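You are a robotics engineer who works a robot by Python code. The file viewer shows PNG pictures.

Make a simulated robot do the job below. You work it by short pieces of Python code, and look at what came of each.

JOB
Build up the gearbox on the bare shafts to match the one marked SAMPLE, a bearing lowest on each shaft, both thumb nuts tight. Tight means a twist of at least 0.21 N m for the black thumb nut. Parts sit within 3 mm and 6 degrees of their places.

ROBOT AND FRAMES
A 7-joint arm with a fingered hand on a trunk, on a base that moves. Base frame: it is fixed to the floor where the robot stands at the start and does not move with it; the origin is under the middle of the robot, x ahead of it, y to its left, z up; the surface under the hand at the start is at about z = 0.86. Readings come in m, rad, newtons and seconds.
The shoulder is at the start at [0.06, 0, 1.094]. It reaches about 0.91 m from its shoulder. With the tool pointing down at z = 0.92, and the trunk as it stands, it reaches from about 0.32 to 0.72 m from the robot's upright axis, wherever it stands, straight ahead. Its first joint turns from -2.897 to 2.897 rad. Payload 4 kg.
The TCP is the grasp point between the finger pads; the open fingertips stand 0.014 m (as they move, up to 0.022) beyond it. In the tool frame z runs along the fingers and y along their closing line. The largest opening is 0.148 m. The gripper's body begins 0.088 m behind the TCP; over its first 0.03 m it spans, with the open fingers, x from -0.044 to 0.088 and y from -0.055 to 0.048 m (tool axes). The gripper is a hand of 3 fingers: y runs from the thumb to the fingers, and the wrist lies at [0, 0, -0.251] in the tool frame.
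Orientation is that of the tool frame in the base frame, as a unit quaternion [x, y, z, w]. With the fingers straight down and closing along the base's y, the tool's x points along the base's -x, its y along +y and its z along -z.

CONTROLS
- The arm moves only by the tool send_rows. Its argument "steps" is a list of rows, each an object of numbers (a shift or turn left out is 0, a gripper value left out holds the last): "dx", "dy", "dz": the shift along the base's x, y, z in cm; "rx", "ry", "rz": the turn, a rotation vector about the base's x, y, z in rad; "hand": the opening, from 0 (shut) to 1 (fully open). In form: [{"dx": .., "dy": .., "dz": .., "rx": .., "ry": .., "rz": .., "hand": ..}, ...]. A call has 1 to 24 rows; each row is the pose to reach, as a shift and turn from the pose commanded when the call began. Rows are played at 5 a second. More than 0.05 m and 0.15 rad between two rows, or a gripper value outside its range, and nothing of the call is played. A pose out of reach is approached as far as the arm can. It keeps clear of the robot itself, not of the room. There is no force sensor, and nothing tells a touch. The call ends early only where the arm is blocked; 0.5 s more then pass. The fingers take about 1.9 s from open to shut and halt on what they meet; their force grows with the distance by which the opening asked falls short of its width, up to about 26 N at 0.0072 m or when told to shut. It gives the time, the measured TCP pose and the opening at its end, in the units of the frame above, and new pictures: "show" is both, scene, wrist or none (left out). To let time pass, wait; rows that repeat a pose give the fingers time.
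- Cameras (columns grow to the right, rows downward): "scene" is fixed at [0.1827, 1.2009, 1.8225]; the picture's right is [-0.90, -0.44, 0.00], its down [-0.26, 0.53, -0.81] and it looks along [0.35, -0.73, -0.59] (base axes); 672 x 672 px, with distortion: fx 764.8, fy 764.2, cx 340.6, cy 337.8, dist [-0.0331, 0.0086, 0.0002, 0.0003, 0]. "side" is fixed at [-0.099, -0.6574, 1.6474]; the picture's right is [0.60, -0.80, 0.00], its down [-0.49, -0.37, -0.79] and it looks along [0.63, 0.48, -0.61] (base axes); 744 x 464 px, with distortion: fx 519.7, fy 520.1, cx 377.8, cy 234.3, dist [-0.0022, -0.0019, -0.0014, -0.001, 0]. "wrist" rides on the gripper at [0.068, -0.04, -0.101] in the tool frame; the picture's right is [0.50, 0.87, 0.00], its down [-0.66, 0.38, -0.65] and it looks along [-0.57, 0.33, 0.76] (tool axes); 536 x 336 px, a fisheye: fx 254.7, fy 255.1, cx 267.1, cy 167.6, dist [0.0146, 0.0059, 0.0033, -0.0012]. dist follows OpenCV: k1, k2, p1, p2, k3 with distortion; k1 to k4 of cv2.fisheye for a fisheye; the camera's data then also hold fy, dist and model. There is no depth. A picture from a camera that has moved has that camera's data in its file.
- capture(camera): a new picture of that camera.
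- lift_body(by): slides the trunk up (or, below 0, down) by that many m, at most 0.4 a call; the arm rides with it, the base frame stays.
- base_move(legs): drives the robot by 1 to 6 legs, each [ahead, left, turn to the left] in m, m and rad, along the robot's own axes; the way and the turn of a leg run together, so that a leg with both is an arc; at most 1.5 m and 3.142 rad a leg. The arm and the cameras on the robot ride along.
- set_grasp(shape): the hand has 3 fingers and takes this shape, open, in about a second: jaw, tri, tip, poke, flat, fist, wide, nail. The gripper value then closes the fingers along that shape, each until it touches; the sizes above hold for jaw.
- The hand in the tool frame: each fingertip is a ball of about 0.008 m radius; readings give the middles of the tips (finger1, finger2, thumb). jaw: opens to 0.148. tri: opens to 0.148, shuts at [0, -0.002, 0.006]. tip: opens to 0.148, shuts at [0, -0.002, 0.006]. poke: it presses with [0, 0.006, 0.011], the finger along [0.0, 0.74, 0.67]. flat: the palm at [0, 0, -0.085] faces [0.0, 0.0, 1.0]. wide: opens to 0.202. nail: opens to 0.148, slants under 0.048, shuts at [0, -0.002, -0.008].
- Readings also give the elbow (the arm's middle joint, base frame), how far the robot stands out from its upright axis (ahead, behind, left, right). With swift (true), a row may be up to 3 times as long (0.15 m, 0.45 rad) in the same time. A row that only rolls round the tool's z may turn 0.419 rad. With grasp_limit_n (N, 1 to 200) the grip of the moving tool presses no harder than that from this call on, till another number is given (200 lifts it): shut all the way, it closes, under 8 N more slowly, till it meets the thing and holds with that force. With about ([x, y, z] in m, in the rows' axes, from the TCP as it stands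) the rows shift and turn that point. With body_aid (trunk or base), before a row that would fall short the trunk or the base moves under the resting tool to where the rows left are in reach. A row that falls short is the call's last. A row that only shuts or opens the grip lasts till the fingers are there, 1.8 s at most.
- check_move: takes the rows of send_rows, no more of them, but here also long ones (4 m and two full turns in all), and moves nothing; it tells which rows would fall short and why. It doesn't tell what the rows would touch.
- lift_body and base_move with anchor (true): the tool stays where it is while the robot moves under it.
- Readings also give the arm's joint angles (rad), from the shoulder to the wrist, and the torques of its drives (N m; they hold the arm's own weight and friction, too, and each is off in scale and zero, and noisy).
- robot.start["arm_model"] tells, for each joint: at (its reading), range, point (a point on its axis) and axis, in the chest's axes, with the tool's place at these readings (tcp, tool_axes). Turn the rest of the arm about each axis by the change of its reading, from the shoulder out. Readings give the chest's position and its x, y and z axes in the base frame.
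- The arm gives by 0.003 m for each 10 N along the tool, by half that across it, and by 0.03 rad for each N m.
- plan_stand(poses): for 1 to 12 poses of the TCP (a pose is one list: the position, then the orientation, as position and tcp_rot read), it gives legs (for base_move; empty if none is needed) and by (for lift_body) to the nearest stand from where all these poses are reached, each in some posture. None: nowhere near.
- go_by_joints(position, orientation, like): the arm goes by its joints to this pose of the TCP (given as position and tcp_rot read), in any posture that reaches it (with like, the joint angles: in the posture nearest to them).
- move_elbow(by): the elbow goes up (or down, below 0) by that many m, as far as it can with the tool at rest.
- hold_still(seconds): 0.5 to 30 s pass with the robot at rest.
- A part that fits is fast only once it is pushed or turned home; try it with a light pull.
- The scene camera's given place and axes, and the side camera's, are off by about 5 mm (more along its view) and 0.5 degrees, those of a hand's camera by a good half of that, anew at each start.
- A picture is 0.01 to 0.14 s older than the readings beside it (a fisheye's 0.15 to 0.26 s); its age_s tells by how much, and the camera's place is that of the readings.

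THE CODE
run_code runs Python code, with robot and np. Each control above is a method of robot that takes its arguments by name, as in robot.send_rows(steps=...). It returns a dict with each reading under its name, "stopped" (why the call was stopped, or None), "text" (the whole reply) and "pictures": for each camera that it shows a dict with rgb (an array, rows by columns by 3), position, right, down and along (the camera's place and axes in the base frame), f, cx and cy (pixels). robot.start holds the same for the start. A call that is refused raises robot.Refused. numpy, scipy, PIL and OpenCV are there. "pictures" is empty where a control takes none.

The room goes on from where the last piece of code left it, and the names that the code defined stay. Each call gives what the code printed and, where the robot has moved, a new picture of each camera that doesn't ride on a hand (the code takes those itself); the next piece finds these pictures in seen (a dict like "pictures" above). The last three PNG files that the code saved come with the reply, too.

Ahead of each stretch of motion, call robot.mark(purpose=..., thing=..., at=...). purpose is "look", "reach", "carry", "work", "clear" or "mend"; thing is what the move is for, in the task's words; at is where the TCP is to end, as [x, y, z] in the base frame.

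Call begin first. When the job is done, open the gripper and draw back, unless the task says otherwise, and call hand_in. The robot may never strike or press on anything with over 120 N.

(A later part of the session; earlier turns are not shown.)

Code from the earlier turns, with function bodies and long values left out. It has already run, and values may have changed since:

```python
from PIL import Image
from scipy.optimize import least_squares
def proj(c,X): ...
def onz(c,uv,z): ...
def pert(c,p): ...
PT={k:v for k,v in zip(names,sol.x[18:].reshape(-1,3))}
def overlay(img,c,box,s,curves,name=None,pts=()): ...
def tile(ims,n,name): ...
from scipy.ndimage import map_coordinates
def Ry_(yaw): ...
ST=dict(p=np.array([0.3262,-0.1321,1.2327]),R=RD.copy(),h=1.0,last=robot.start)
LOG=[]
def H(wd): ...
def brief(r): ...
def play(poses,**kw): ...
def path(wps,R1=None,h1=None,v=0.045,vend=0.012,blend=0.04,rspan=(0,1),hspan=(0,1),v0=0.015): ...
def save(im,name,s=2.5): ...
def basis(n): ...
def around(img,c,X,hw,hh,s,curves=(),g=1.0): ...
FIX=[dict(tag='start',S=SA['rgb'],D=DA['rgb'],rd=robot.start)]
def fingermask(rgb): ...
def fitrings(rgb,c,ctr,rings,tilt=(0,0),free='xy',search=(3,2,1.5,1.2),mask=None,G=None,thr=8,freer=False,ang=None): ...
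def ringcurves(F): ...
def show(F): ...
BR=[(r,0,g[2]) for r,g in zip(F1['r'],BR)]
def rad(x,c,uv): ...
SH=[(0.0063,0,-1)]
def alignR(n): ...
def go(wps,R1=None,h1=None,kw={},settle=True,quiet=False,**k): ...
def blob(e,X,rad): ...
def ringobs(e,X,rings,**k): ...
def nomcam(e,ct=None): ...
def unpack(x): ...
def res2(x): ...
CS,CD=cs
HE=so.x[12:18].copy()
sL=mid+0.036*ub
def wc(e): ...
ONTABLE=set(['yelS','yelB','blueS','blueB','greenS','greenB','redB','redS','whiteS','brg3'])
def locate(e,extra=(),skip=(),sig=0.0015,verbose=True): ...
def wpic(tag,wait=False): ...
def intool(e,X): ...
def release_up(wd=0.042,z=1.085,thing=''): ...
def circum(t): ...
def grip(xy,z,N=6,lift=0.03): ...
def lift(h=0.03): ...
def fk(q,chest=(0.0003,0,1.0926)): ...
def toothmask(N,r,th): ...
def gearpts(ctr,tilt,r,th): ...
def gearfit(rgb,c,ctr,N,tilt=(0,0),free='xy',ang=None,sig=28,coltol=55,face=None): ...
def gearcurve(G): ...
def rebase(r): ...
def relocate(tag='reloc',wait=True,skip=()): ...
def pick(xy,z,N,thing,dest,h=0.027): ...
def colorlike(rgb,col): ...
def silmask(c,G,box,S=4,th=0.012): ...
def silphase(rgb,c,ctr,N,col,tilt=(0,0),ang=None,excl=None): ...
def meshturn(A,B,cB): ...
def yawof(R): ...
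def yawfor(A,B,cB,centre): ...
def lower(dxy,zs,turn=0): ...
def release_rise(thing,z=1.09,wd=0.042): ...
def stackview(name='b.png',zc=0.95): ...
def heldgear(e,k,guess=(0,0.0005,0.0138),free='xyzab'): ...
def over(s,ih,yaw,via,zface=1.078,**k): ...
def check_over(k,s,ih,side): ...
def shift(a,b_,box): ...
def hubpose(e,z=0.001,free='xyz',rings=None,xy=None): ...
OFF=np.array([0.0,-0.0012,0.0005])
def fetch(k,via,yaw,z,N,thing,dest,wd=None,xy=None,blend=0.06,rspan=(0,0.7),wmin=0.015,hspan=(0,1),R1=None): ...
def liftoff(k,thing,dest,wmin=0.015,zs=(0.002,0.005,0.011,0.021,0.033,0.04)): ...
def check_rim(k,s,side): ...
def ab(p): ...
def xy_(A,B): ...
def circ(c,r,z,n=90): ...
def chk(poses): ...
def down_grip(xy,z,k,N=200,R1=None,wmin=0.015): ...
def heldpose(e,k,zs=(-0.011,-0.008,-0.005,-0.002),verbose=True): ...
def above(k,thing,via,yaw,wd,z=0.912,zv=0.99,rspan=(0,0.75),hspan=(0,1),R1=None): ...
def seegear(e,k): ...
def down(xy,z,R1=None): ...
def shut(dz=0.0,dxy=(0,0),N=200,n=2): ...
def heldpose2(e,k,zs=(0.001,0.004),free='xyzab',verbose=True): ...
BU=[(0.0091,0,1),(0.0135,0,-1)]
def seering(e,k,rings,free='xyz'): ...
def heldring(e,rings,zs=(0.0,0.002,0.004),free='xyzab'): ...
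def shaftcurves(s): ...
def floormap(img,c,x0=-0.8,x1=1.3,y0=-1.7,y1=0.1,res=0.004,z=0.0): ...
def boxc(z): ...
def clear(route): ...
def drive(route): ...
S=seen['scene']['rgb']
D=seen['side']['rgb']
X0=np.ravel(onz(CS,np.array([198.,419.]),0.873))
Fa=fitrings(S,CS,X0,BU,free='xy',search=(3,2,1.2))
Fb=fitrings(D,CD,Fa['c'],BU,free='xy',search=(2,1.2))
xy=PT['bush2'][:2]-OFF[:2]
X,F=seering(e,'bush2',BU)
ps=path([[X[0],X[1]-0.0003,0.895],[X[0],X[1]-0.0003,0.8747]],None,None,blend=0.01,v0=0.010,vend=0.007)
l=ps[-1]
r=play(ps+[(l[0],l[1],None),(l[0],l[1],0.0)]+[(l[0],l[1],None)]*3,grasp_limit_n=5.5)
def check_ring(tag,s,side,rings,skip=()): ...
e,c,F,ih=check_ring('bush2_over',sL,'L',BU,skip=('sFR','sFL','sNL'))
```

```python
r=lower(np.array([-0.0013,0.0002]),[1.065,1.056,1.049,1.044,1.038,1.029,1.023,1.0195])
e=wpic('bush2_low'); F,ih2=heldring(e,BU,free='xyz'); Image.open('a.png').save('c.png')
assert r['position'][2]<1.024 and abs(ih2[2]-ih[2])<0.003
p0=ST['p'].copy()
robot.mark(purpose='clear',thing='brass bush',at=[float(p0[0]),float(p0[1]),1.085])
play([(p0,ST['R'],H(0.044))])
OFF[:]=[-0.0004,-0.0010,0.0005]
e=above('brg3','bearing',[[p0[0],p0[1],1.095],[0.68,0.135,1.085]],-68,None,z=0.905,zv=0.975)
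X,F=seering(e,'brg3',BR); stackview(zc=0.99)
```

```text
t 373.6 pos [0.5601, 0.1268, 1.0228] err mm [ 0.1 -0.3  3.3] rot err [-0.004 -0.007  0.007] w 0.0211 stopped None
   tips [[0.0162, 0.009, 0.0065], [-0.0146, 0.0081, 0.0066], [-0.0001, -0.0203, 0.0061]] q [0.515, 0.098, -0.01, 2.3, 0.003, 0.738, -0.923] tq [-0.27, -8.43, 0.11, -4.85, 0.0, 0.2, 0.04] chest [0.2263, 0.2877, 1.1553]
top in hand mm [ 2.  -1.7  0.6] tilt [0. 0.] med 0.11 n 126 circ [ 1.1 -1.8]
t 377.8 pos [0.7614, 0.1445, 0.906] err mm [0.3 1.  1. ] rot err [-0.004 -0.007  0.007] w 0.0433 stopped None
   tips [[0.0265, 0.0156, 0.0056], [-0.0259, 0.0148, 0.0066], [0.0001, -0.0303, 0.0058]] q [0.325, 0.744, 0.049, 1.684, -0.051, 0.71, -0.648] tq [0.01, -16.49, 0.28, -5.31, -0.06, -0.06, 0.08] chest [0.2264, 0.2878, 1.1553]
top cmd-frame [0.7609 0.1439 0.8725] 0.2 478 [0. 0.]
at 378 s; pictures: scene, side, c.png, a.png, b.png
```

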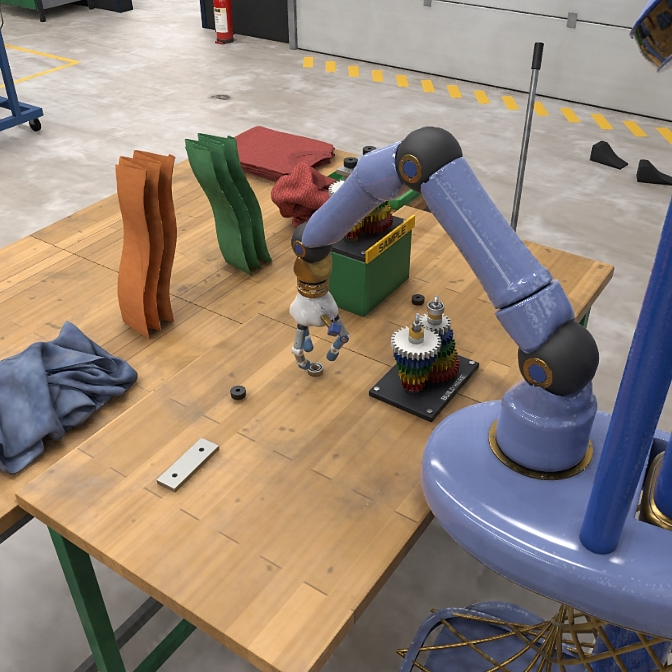

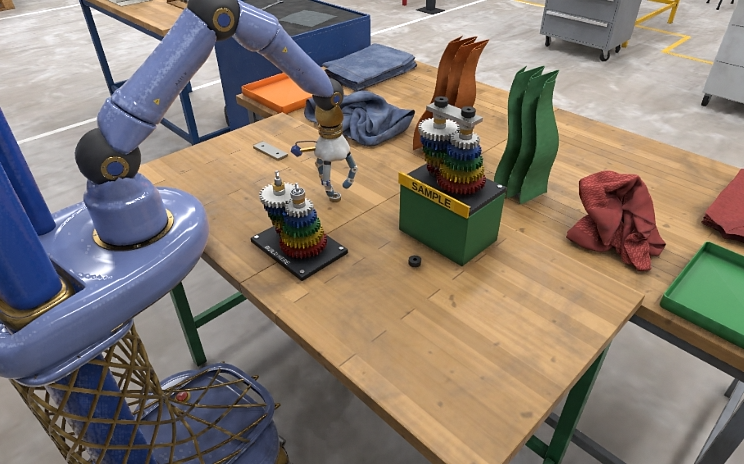

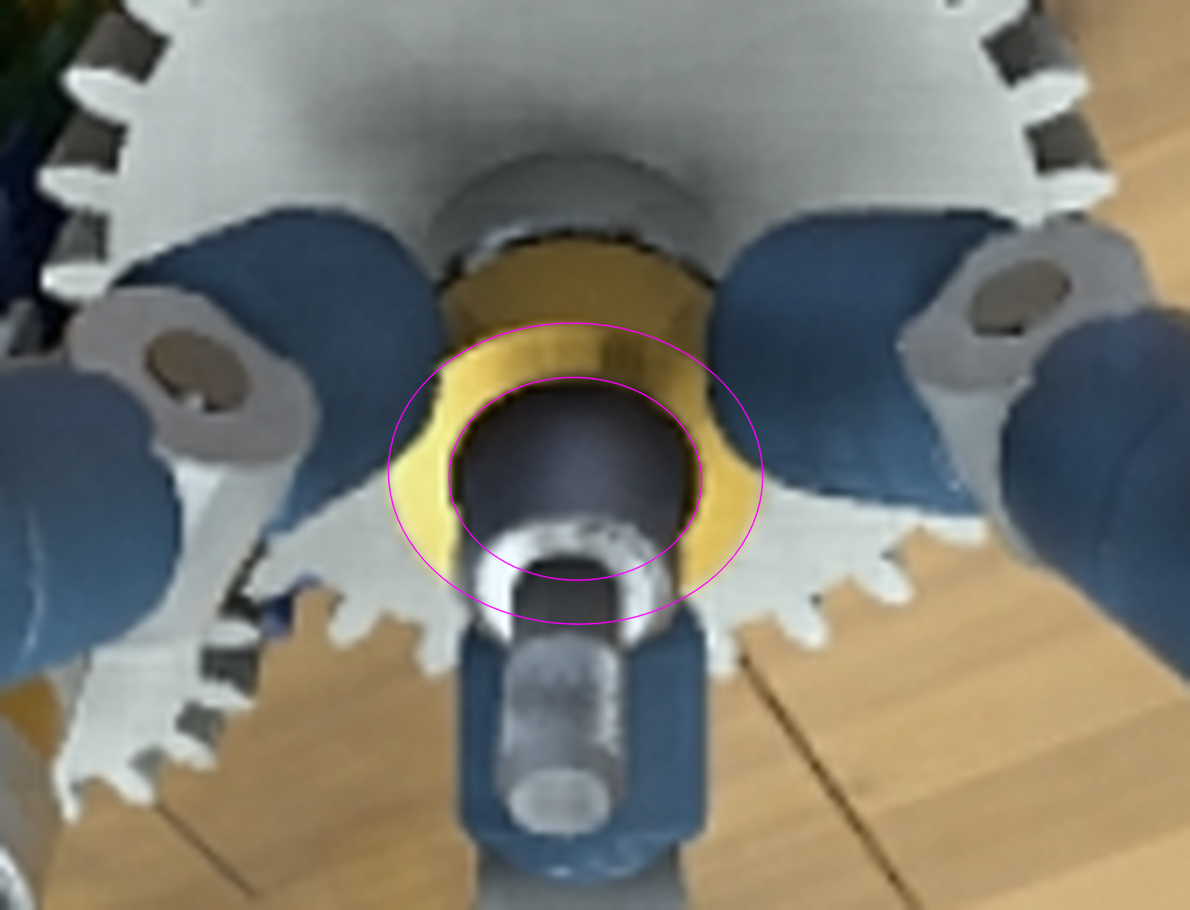

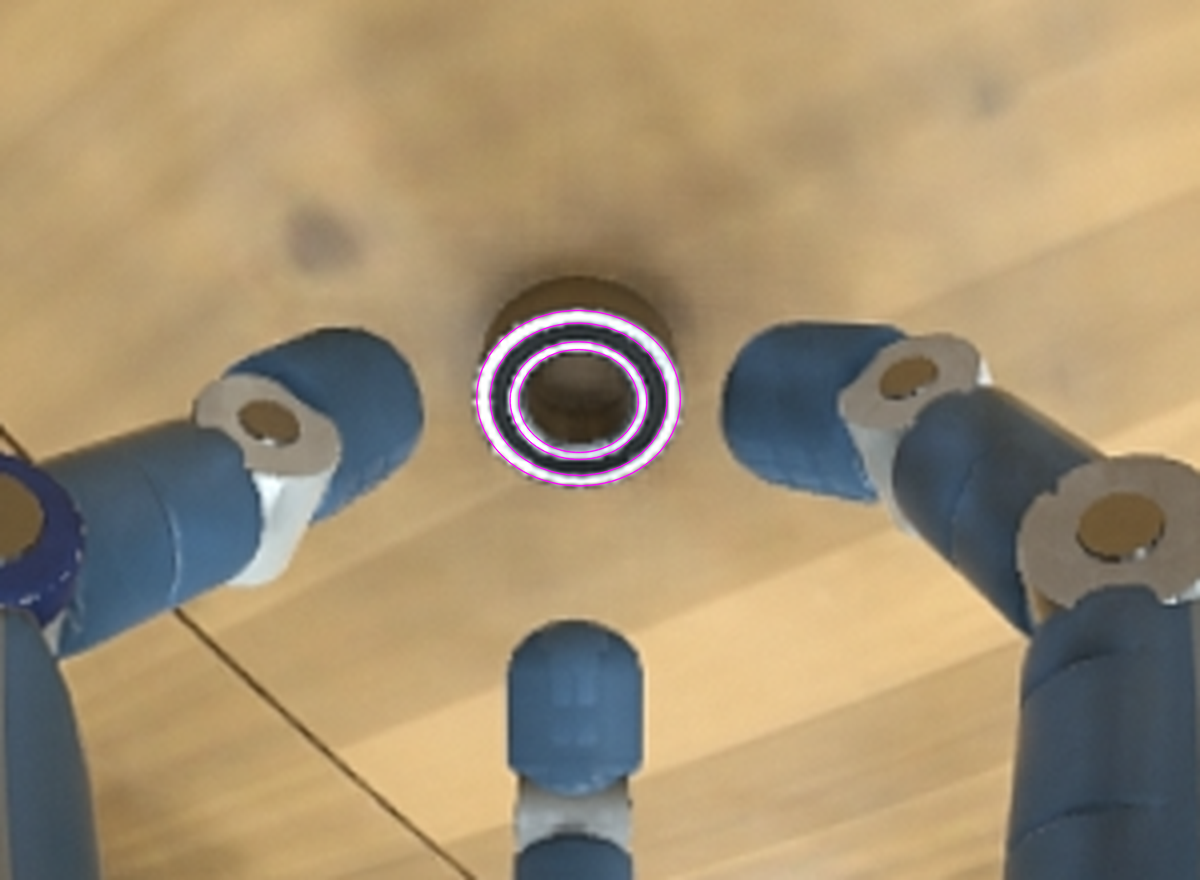

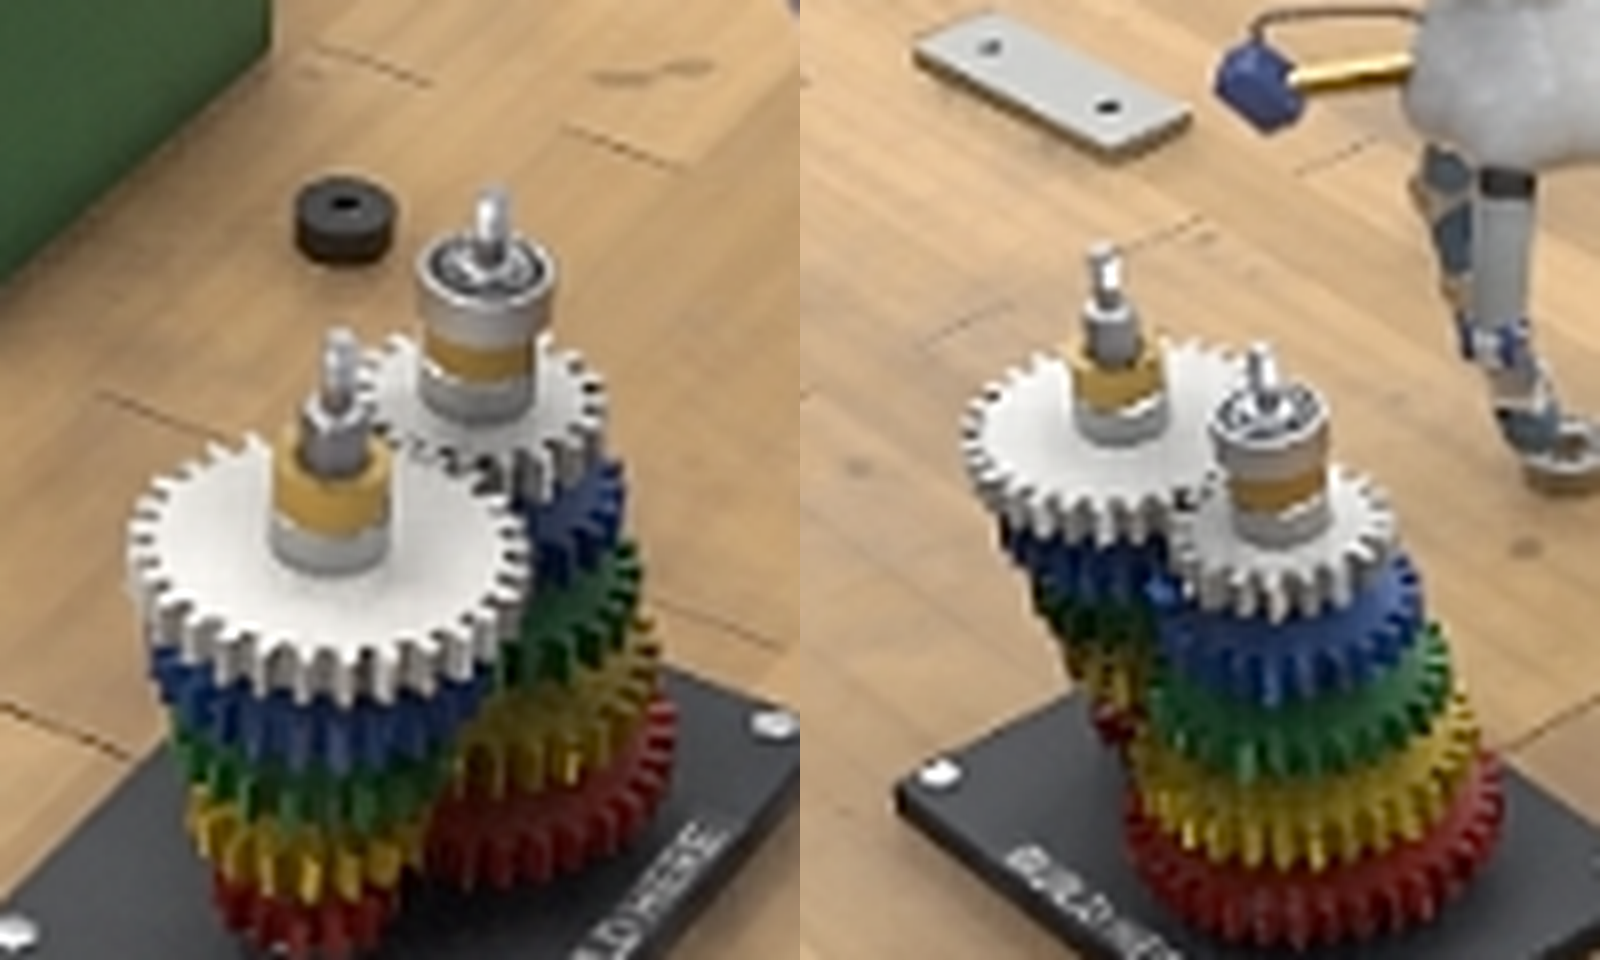

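```python
ps=path([[X[0],X[1],0.895],[X[0],X[1],0.8733]],None,None,blend=0.01,v0=0.010,vend=0.007); l=ps[-1]
r=play(ps+[(l[0],l[1],None),(l[0],l[1],0.0)]+[(l[0],l[1],None)]*3,grasp_limit_n=6); brief(r); ONTABLE.discard('brg3')
e=wpic('brg3_grip'); F,ih=heldring(e,BR)
assert ih[2]<0.0022 and r['gripper_width']>0.024
e=liftoff('brg3','bearing',[sL[0],sL[1],1.031],wmin=0.022,zs=(0.002,0.005,0.011,0.019,0.027,0.032)); F,ih=heldring(e,BR)
assert ih[2]<0.0025 and np.abs(F['tilt']).max()<0.08
OFF[:]=[0.0003,-0.0010,0.0]; p=ST['p']
over(sL,ih,-68,[[p[0]-0.03,p[1],0.95],[0.665,0.135,1.09]],zface=1.073,v=0.03,v0=0.008,vend=0.010)
assert ST['last']['gripper_width']>0.022
e,c,F,ih=check_ring('brg3_over',sL,'L',BR,skip=('sFR','sFL','sNL','stR','shR'))
```

```text
t 380.1 pos [0.7617, 0.1445, 0.8753] err mm [0.8 0.6 2. ] rot err [-0.003 -0.008  0.007] w 0.0276 stopped None
   tips [[0.0179, 0.0108, 0.0056], [-0.0175, 0.0099, 0.0057], [0.0004, -0.0221, 0.0055]] q [0.323, 0.808, 0.045, 1.682, -0.054, 0.646, -0.644] tq [0.08, -15.6, 0.22, -4.24, -0.07, 0.04, 0.02] chest [0.2263, 0.2879, 1.1552]
top in hand mm [ 0.7 -0.4  0.6] tilt [0.    0.001] med 0.2 n 415 circ [ 0.5 -1. ]
t 381.7 pos [0.7612, 0.1458, 0.908] err mm [0.3 1.9 2.7] rot err [-0.003 -0.008  0.007] w 0.0268 stopped None
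   tips [[0.0191, 0.0101, 0.0063], [-0.0175, 0.0099, 0.0057], [0.0004, -0.0221, 0.0055]] q [0.325, 0.74, 0.051, 1.686, -0.051, 0.71, -0.646] tq [-0.17, -16.09, 0.23, -5.79, -0.05, 0.07, 0.06] chest [0.2264, 0.2878, 1.1552]
circum (array([ 0.0009, -0.0008]), np.float64(0.021268238996547596))
top in hand mm [ 0.8 -0.6  0.4] tilt [-0.028  0.002] med 0.19 n 412 circ [ 0.9 -0.8]
t 384.8 pos [0.5586, 0.1267, 1.0753] err mm [-0.7 -0.5  1.9] rot err [-0.003 -0.008  0.007] w 0.0273 stopped None
   tips [[0.0191, 0.0101, 0.0063], [-0.0174, 0.0103, 0.0056], [0.0004, -0.0221, 0.0055]] q [0.513, -0.01, -0.016, 2.225, 0.002, 0.922, -0.927] tq [-0.08, -6.5, 0.07, -6.15, -0.13, -0.11, 0.05] chest [0.2262, 0.2879, 1.1553]
loc dpos mm [-0.6 -1.8 -1.9] drot [-0.005  -0.006   0.0043] {'sNR': 0.1, 'shL': 0.0}
top in hand mm [ 1.7 -1.1  2.7] tilt [-0.015  0.006] med 0.19 n 393 circ [ 0.8 -0.8]
shoulder [ 0. -0.] 0.2 107
offset [-0.9 -0.5] 1.0693895082546694
at 385 s; pictures: scene, side, a.png
```

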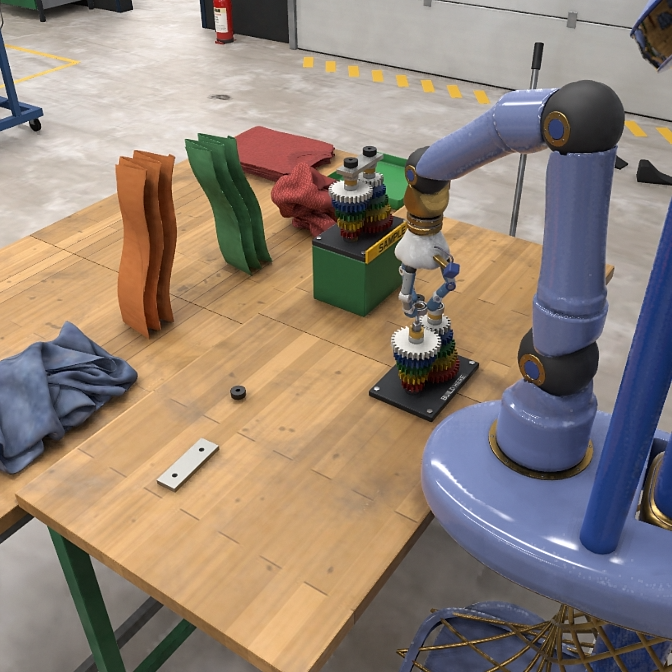

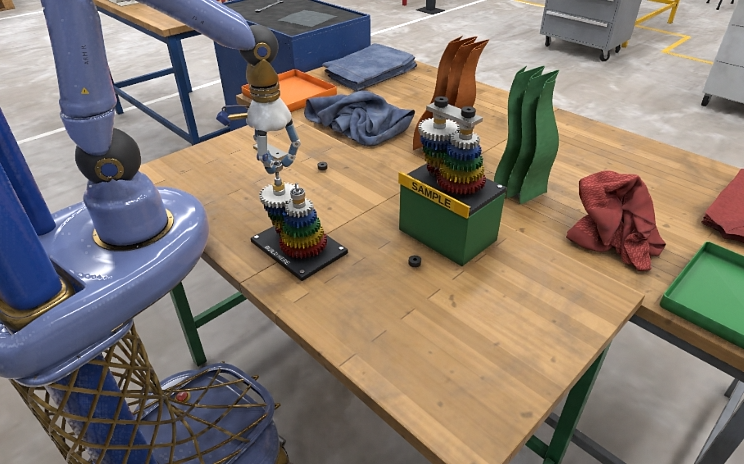

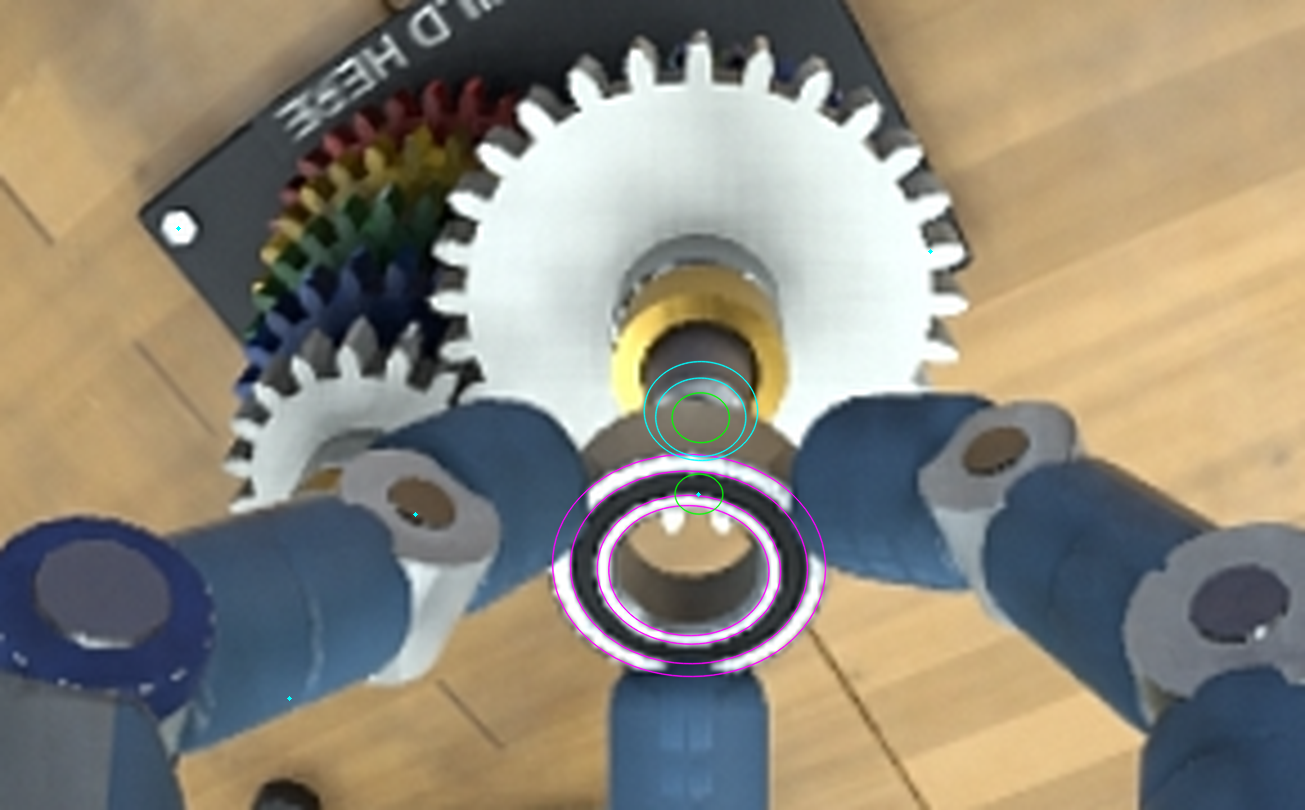

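```python
def relocate(e,obs,sig=0.0015,verbose=True):
    """obs: list of (X world, uv, sigma px)"""
    c0=pert(nomcam(e),HE); X=np.array([o[0] for o in obs]); U=np.array([o[1] for o in obs]); W=np.array([o[2] for o in obs])[:,None]
    def rs(x): return np.r_[((proj(pert(c0,x),X)-U)/W).ravel(),x/np.array([sig]*3+[0.006]*3)]
    s1=least_squares(rs,np.zeros(6),x_scale=0.001,loss='soft_l1'); e['loc']=pert(c0,s1.x)
    if verbose: print('reloc dpos',((e['loc']['t']-c0['t'])*1000).round(1),'drot',(c0['R']@s1.x[3:]).round(4),'res',np.linalg.norm(proj(e['loc'],X)-U,axis=1).round(1))
    return e['loc']
# reference pose of the big white gear from the earlier well-landmarked pictures
for tg in ('whiteB_done','bush2_over','brg3_over'):
    x=[x for x in LOG if x['tag']==tg][-1]; Gx=gearfit(x['rgb'],wc(x),np.r_[sL,0.9935],29,free='xyz'); print(tg,Gx['c'].round(4),round(Gx['ph'],4),round(Gx['score'],2),round(Gx['frac'],2))
obs=[(PT['sNR'],blob(e,PT['sNR'],0.005),0.3),(PT['shL'],proj(c,PT['shL'])[0],0.5)]
for t in np.radians([80,140,200]):
    dv=np.r_[0.0435*np.cos(t),0.0435*np.sin(t),0]; obs.append((np.array([0.5591,0.1262,0.9935])+dv,proj(c,Gx['c']+dv)[0],0.5))
c=relocate(e,obs); F,ih=heldring(e,BR); print('offset',((F['c'][:2]-sL)*1000).round(1),F['c'][2])
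```

```text
whiteB_done [0.5591 0.1262 0.9935] 0.0969 0.92 1.0
bush2_over [0.5596 0.1254 0.9923] 0.094 0.93 0.68
brg3_over [0.5597 0.1249 0.9909] 0.094 0.92 0.63
reloc dpos [-1.6 -1.   0.1] drot [-0.0039 -0.0083  0.0055] res [0.2 0.7 0.2 0.2 0.1]
top in hand mm [ 1.7 -1.1  2.6] tilt [-0.017  0.005] med 0.19 n 392 circ [ 0.8 -0.8]
offset [-1.6  0.6] 1.0715125335532683
at 385 s; pictures: a.png
```

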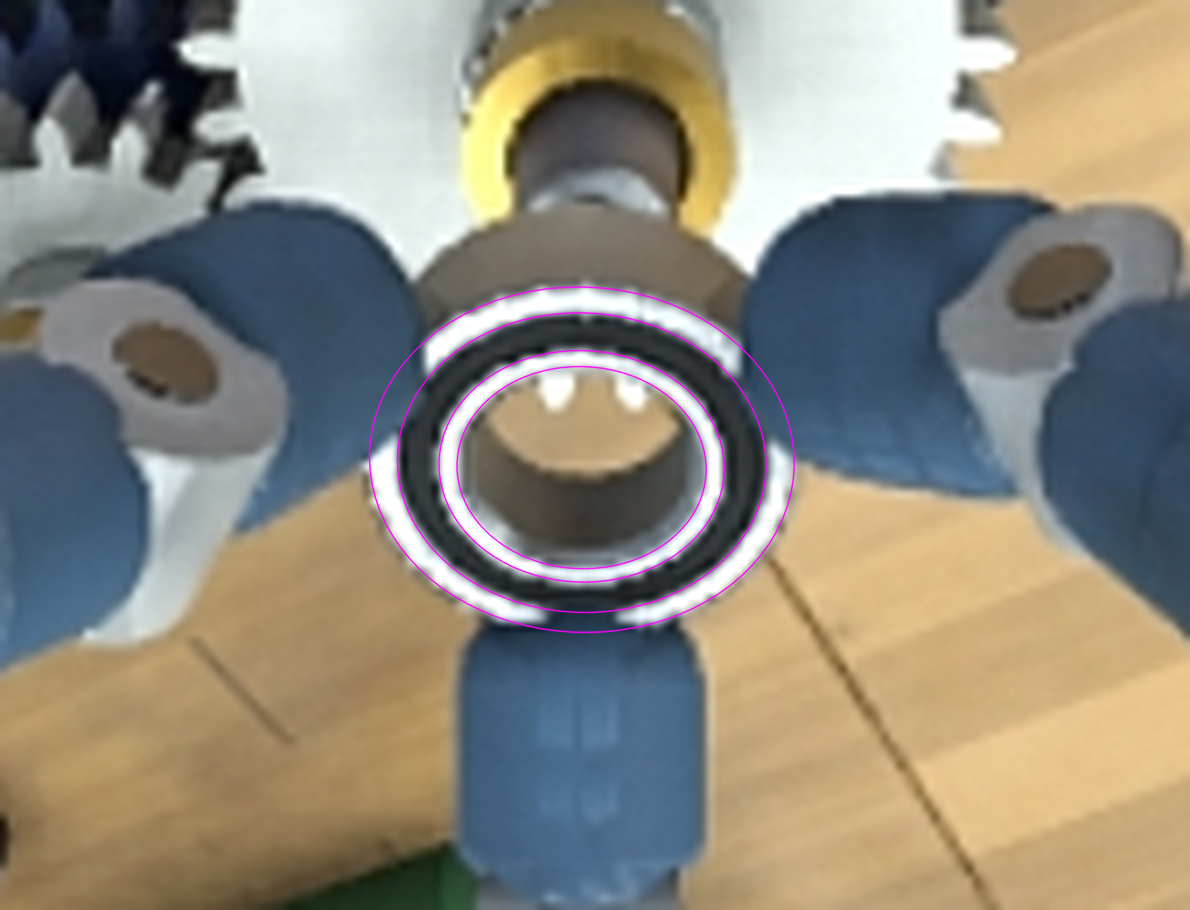

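```python
r=lower(np.array([0.0015,-0.0005]),[1.068,1.060,1.053,1.049,1.045,1.040,1.035,1.0325])
e=wpic('brg3_low'); F,ih2=heldring(e,BR)
```

```text
t 387.1 pos [0.5612, 0.1271, 1.0353] err mm [0.4 0.4 2.8] rot err [-0.004 -0.007  0.007] w 0.0273 stopped None
   tips [[0.0186, 0.0101, 0.0058], [-0.0168, 0.0088, 0.0054], [0.0004, -0.0221, 0.0055]] q [0.508, 0.072, -0.016, 2.281, 0.003, 0.784, -0.923] tq [-0.73, -7.69, 0.37, -5.5, 0.14, -0.2, 0.03] chest [0.226, 0.2877, 1.1553]
top in hand mm [ 1.8 -1.3  2.7] tilt [ 0.008 -0.01 ] med 0.2 n 368 circ [ 1.3 -1.4]
at 387 s; pictures: scene, side, a.png
```

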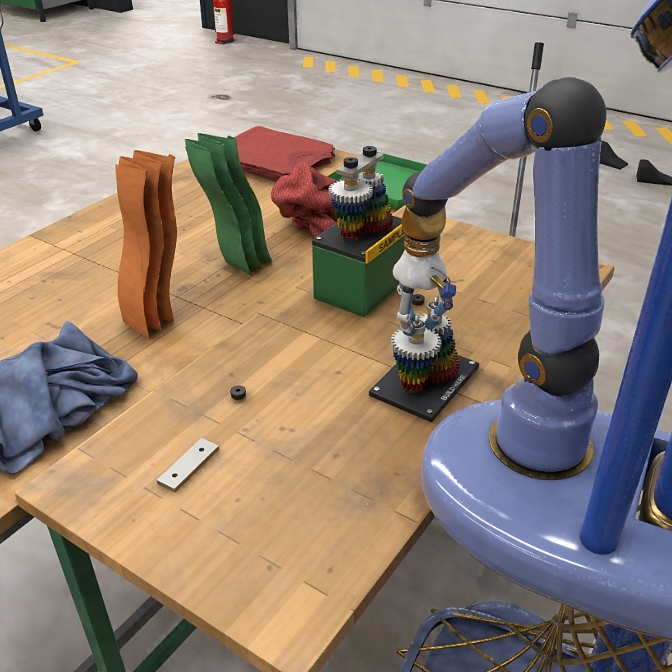

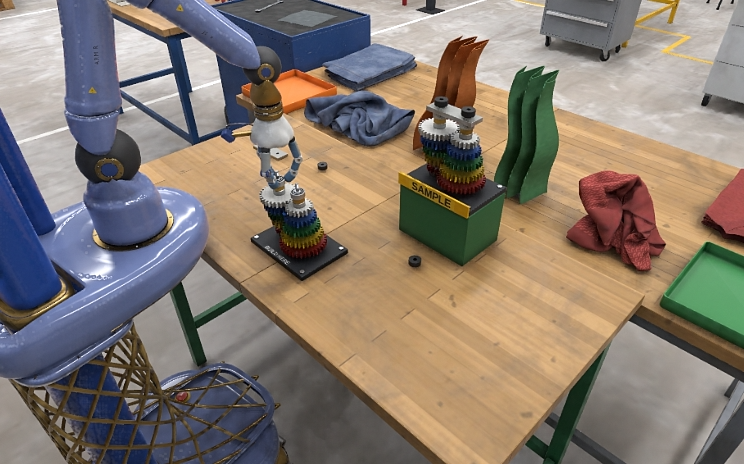

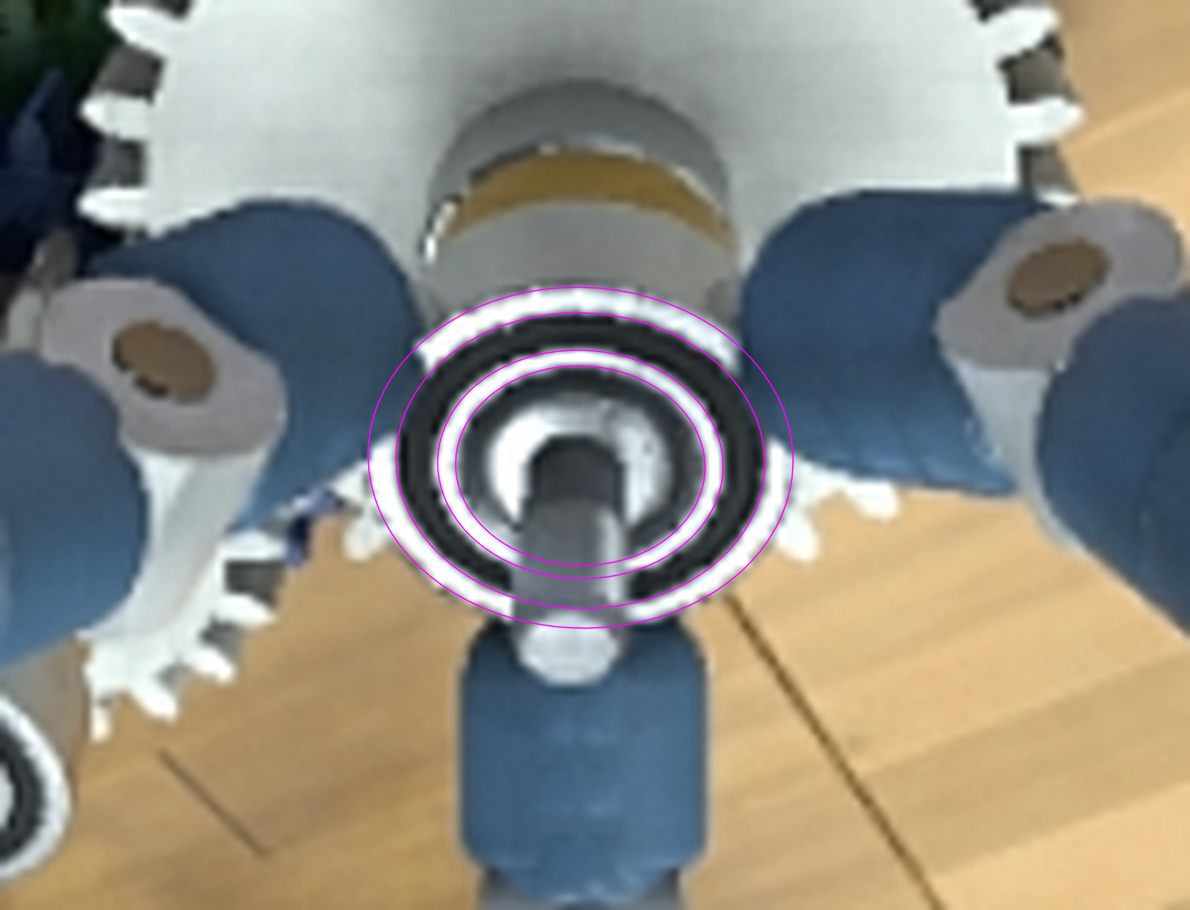

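```python
def platecurves(ctr,ang,Lh,Wh,T,rh=0.0047,tilt=(0,0),hs=0.036):
    B=basis(np.array([tilt[0],tilt[1],1.])); n=B[2]; u=np.array([np.cos(ang),np.sin(ang),0]); u=u-n*(u@n); u/=np.linalg.norm(u); v=np.cross(n,u)
    cs=[(1,1),(1,-1),(-1,-1),(-1,1),(1,1)]
    def poly(dz): return np.concatenate([np.linspace(ctr+a_*Lh*u+b_*Wh*v-dz*n,ctr+c_*Lh*u+d_*Wh*v-dz*n,15) for (a_,b_),(c_,d_) in zip(cs[:-1],cs[1:])])
    t=np.linspace(0,2*np.pi,40); out=[poly(0),(poly(T),(0,255,255))]
    for s in (1,-1): out.append(ctr+s*hs*u+rh*(np.cos(t)[:,None]*u+np.sin(t)[:,None]*v))
    return out
ctr=(PT['hL']+PT['hR'])/2; ctr[2]=0.8718; ang=np.arctan2(*(PT['hL']-PT['hR'])[1::-1]); print(ctr,np.degrees(ang))
ims=[]
for tg in ('left_stand','blueB_down2'):
    x=[x for x in LOG if x['tag']==tg][-1]; ims.append(around(x['rgb'],wc(x),ctr,55,40,7,platecurves(ctr,ang,0.0575,0.0175,0.010)))
ims.append(around(seen['scene']['rgb'],CS,ctr,55,40,7,platecurves(ctr,ang,0.0575,0.0175,0.010)))
ims.append(around(FIX[0]['D'],CD,ctr,32,23,12,platecurves(ctr,ang,0.0575,0.0175,0.010)))
tile(ims,2,'a.png')
```

```text
[0.8356 0.4723 0.8718] 85.12041740358531
at 387 s; pictures: a.png
```

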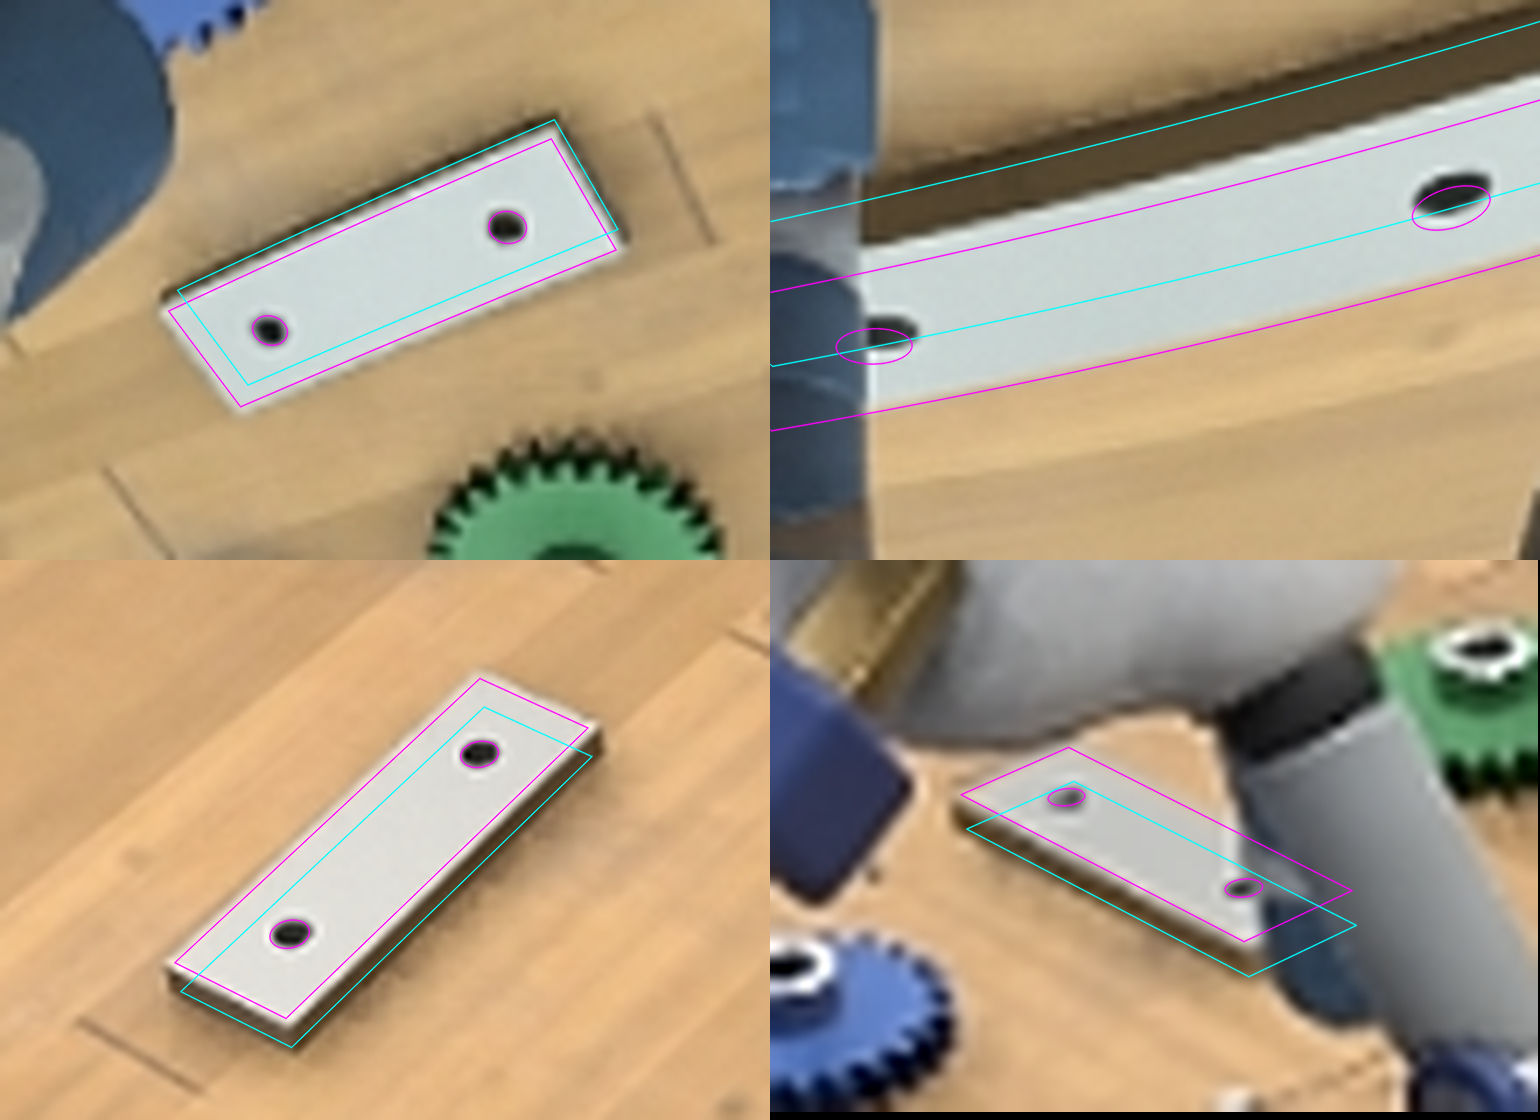

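```python
p0=ST['p'].copy()
robot.mark(purpose='clear',thing='bearing',at=[float(p0[0]),float(p0[1]),1.085])
play([(p0,ST['R'],H(0.044))])
OFF[:]=[-0.0003,-0.0012,0.0005]
yawB=np.degrees(ang)-180; Rb=Ry_(yawB)
PT['bridge']=ctr-Rb@np.array([0,-0.0087,0])
e=above('bridge','bridge plate',[[p0[0],p0[1],1.095],[0.64,0.225,1.085]],yawB,0.078,z=0.905,zv=0.975,rspan=(0.15,0.8),hspan=(0.15,1))
save(e['rgb'],'a.png',2.5); stackview(zc=0.99)
```

```text
t 391.7 pos [0.8446, 0.4738, 0.9074] err mm [0.  1.  2.4] rot err [-0.003  0.     0.005] w 0.0774 stopped None
   tips [[0.0394, 0.0226, 0.0065], [-0.0411, 0.023, 0.0063], [0.0012, -0.0465, 0.006]] q [-0.237, 0.988, 0.166, 1.192, -0.171, 0.974, 0.504] tq [-0.2, -19.76, 0.88, -6.1, -0.09, -0.07, 0.01] chest [0.2264, 0.288, 1.1553]
at 392 s; pictures: scene, side, a.png, b.png
```

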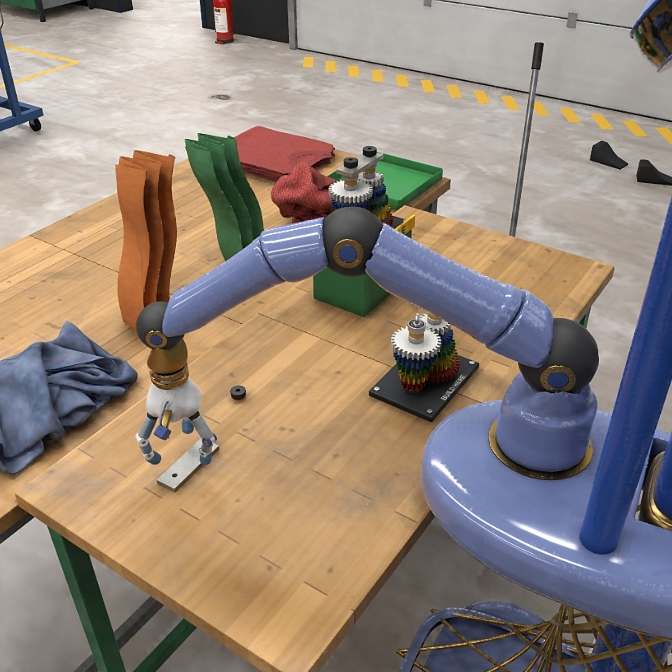

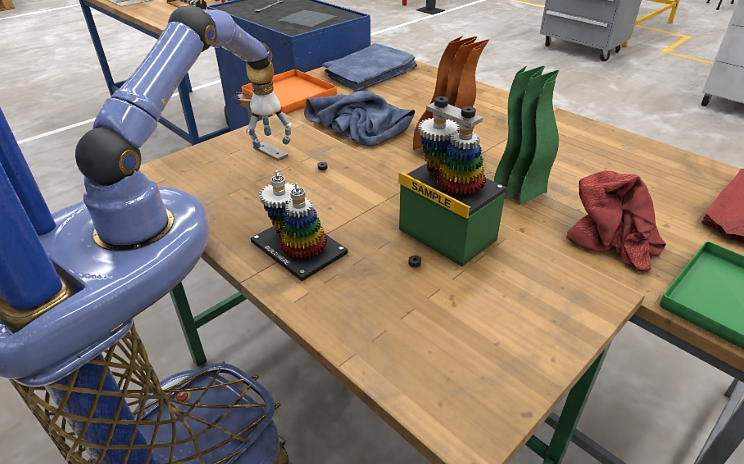

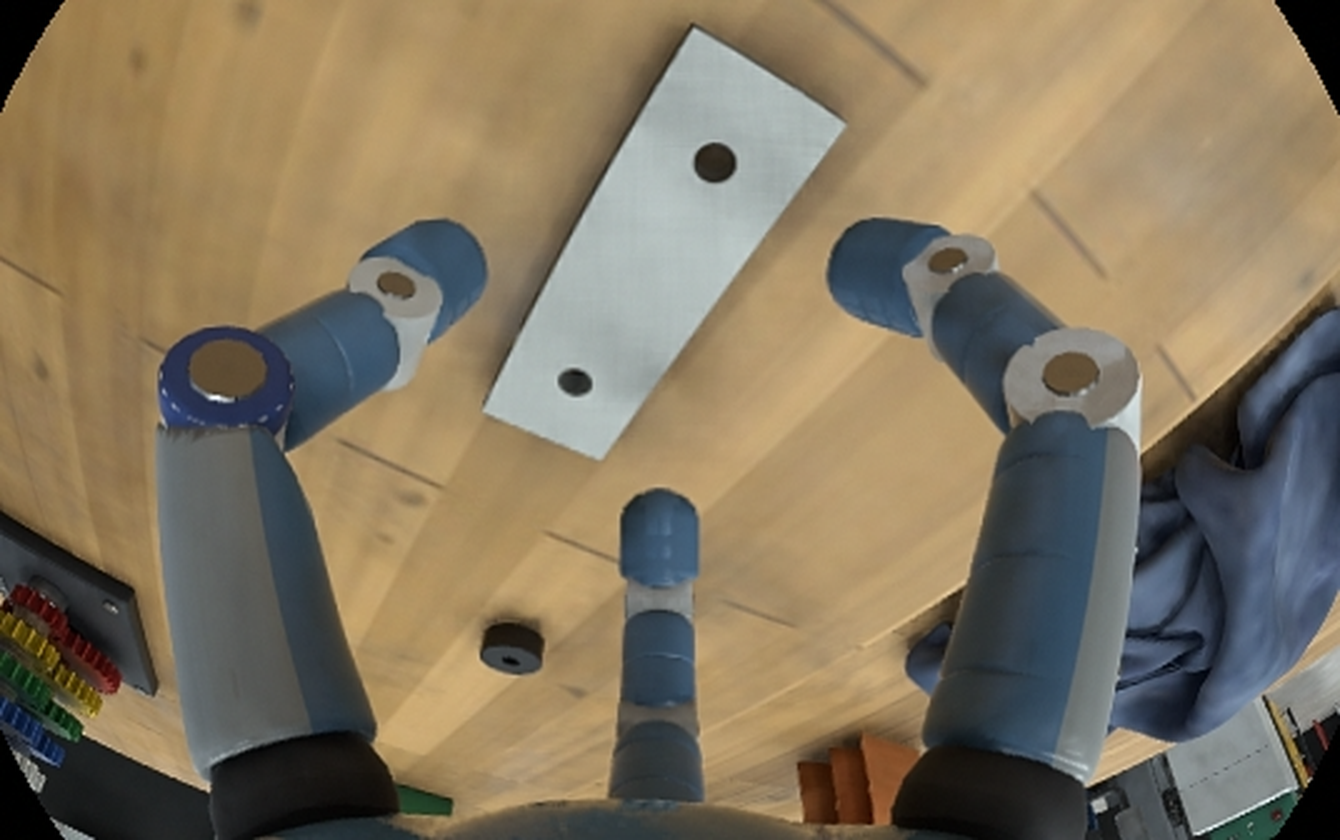

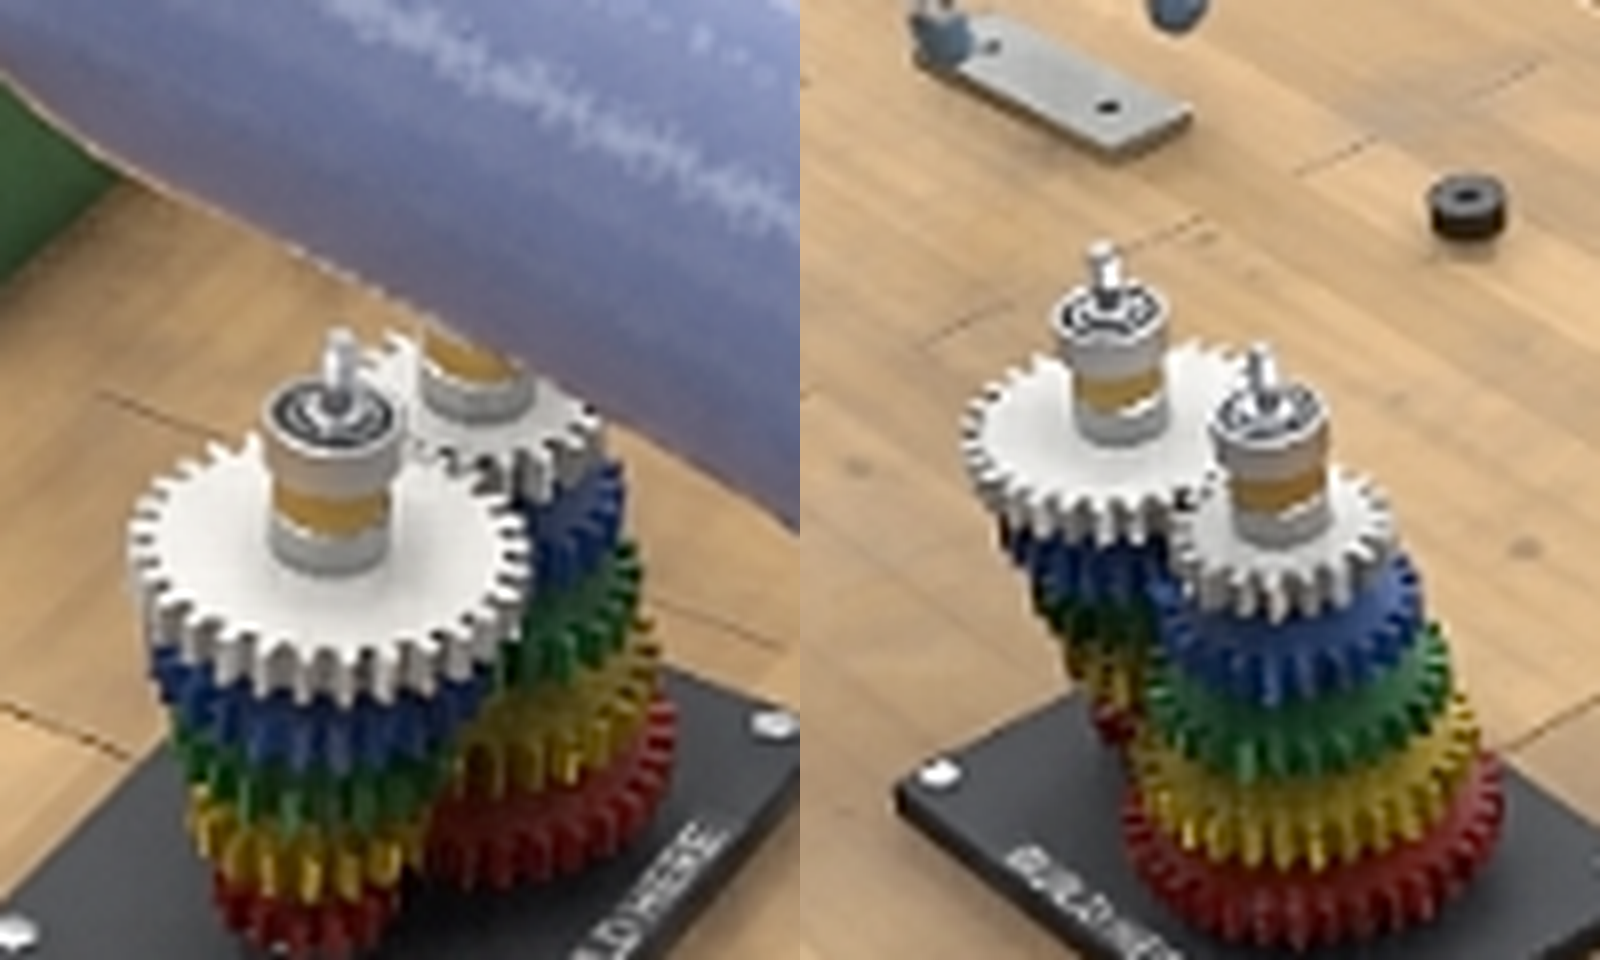

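```python
PL=dict(Lh=0.060,Wh=0.019,rh=0.0046)
def fitplate(e,ctr,ang,tilt=(0,0),free='xyzw',search=(4,3,2,1.2),dims=False,thr=14):
    c=wc(e); rgb=e['rgb']; Gm=rgb[...,2].astype(float); m=fingermask(rgb)
    x=np.r_[ctr,ang,tilt,PL['Lh'],PL['Wh'],PL['rh']].astype(float)
    idx=[i for i,k in enumerate('xyzwab') if k in free]+([6,7,8] if dims else [])
    def pts(x,d=0.0,sh=0.0):
        n=np.array([x[4],x[5],1.]); n/=np.linalg.norm(n); u=np.array([np.cos(x[3]),np.sin(x[3]),0]); u=u-n*(u@n); u/=np.linalg.norm(u); v=np.cross(n,u)
        L,W,rh=x[6]+d,x[7]+d,x[8]-d; s=np.linspace(-0.95,0.95,60)*x[6]+sh; q=np.linspace(-0.85,0.85,20)*x[7]+sh; t=np.linspace(0,2*np.pi,30,endpoint=False)+sh*200
        P=np.concatenate([np.c_[s,0*s+W],np.c_[s,0*s-W],np.c_[0*q+L,q],np.c_[0*q-L,q],np.c_[0.036+rh*np.cos(t),rh*np.sin(t)],np.c_[-0.036+rh*np.cos(t),rh*np.sin(t)]])
        return proj(c,x[:3]+P[:,:1]*u+P[:,1:]*v)
    for s in search:
        p=pts(x); tg=pts(x,0,1e-5)-p; tg/=np.linalg.norm(tg,axis=1)[:,None]; nr=np.stack([tg[:,1],-tg[:,0]],1); nr*=np.sign(((pts(x,1e-4)-p)*nr).sum(1))[:,None]
        d=np.arange(-s-0.5,s+0.51,0.1); Q=p[:,None]+d[None,:,None]*nr[:,None]
        V=map_coordinates(Gm,[Q[...,1],Q[...,0]],order=3,mode='nearest'); g=-(V[:,10:]-V[:,:-10]); dd=d[5:-5]
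        k=g.argmax(1); q=p+dd[k][:,None]*nr; ok=(g.max(1)>thr)&(k>0)&(k<len(dd)-1)&(q[:,0]>1)&(q[:,1]>1)&(q[:,0]<534)&(q[:,1]<334)
        qi=np.clip(np.round(q).astype(int),0,[535,335]); ok&=~m[qi[:,1],qi[:,0]]
        def rs(y):
            xx=x.copy(); xx[idx]=y; return ((pts(xx)-q)*nr).sum(1)[ok]
        so=least_squares(rs,x[idx],loss='cauchy',f_scale=0.3,x_scale=np.array([1e-3]*3+[0.02]*3+[1e-3]*3)[idx]); x[idx]=so.x
    P=dict(c=x[:3].copy(),ang=x[3],tilt=x[4:6].copy(),dims=x[6:].copy(),med=float(np.median(np.abs(so.fun))),n=int(ok.sum()))
    P['ih']=intool(e,P['c']); print('plate',P['c'].round(4),'ang',round(np.degrees(P['ang']),2),'tilt',P['tilt'].round(3),'dims',(P['dims']*1000).round(2),'med',round(P['med'],2),P['n'],'in hand',(P['ih']*1000).round(1))
    return P
def showplate(e,P,box=(130,0,400,260),s=4.5,extra=(),name='a.png'):
    return overlay(e['rgb'],wc(e),box,s,platecurves(P['c'],P['ang'],P['dims'][0],P['dims'][1],0.010,P['dims'][2],P['tilt'])+list(extra),name)
P=fitplate(e,ctr-OFF,ang,free='xyw',search=(6,4,3)); P=fitplate(e,P['c'],P['ang'],free='xyzw',dims=True); showplate(e,P,(150,0,380,200),5.5)
print(ST['p'],yawof(ST['R']))
```

```text
plate [0.8374 0.474  0.8713] ang 85.0 tilt [0. 0.] dims [60.  19.   4.6] med 0.79 220 in hand [ 0.6 -7.2 33.7]
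plate [0.8378 0.4733 0.8685] ang 85.0 tilt [0. 0.] dims [59.78 19.78  4.78] med 0.1 220 in hand [-0.  -6.8 36.5]
[0.8446 0.4728 0.905 ] -94.87958259641468
at 392 s; pictures: a.png
```

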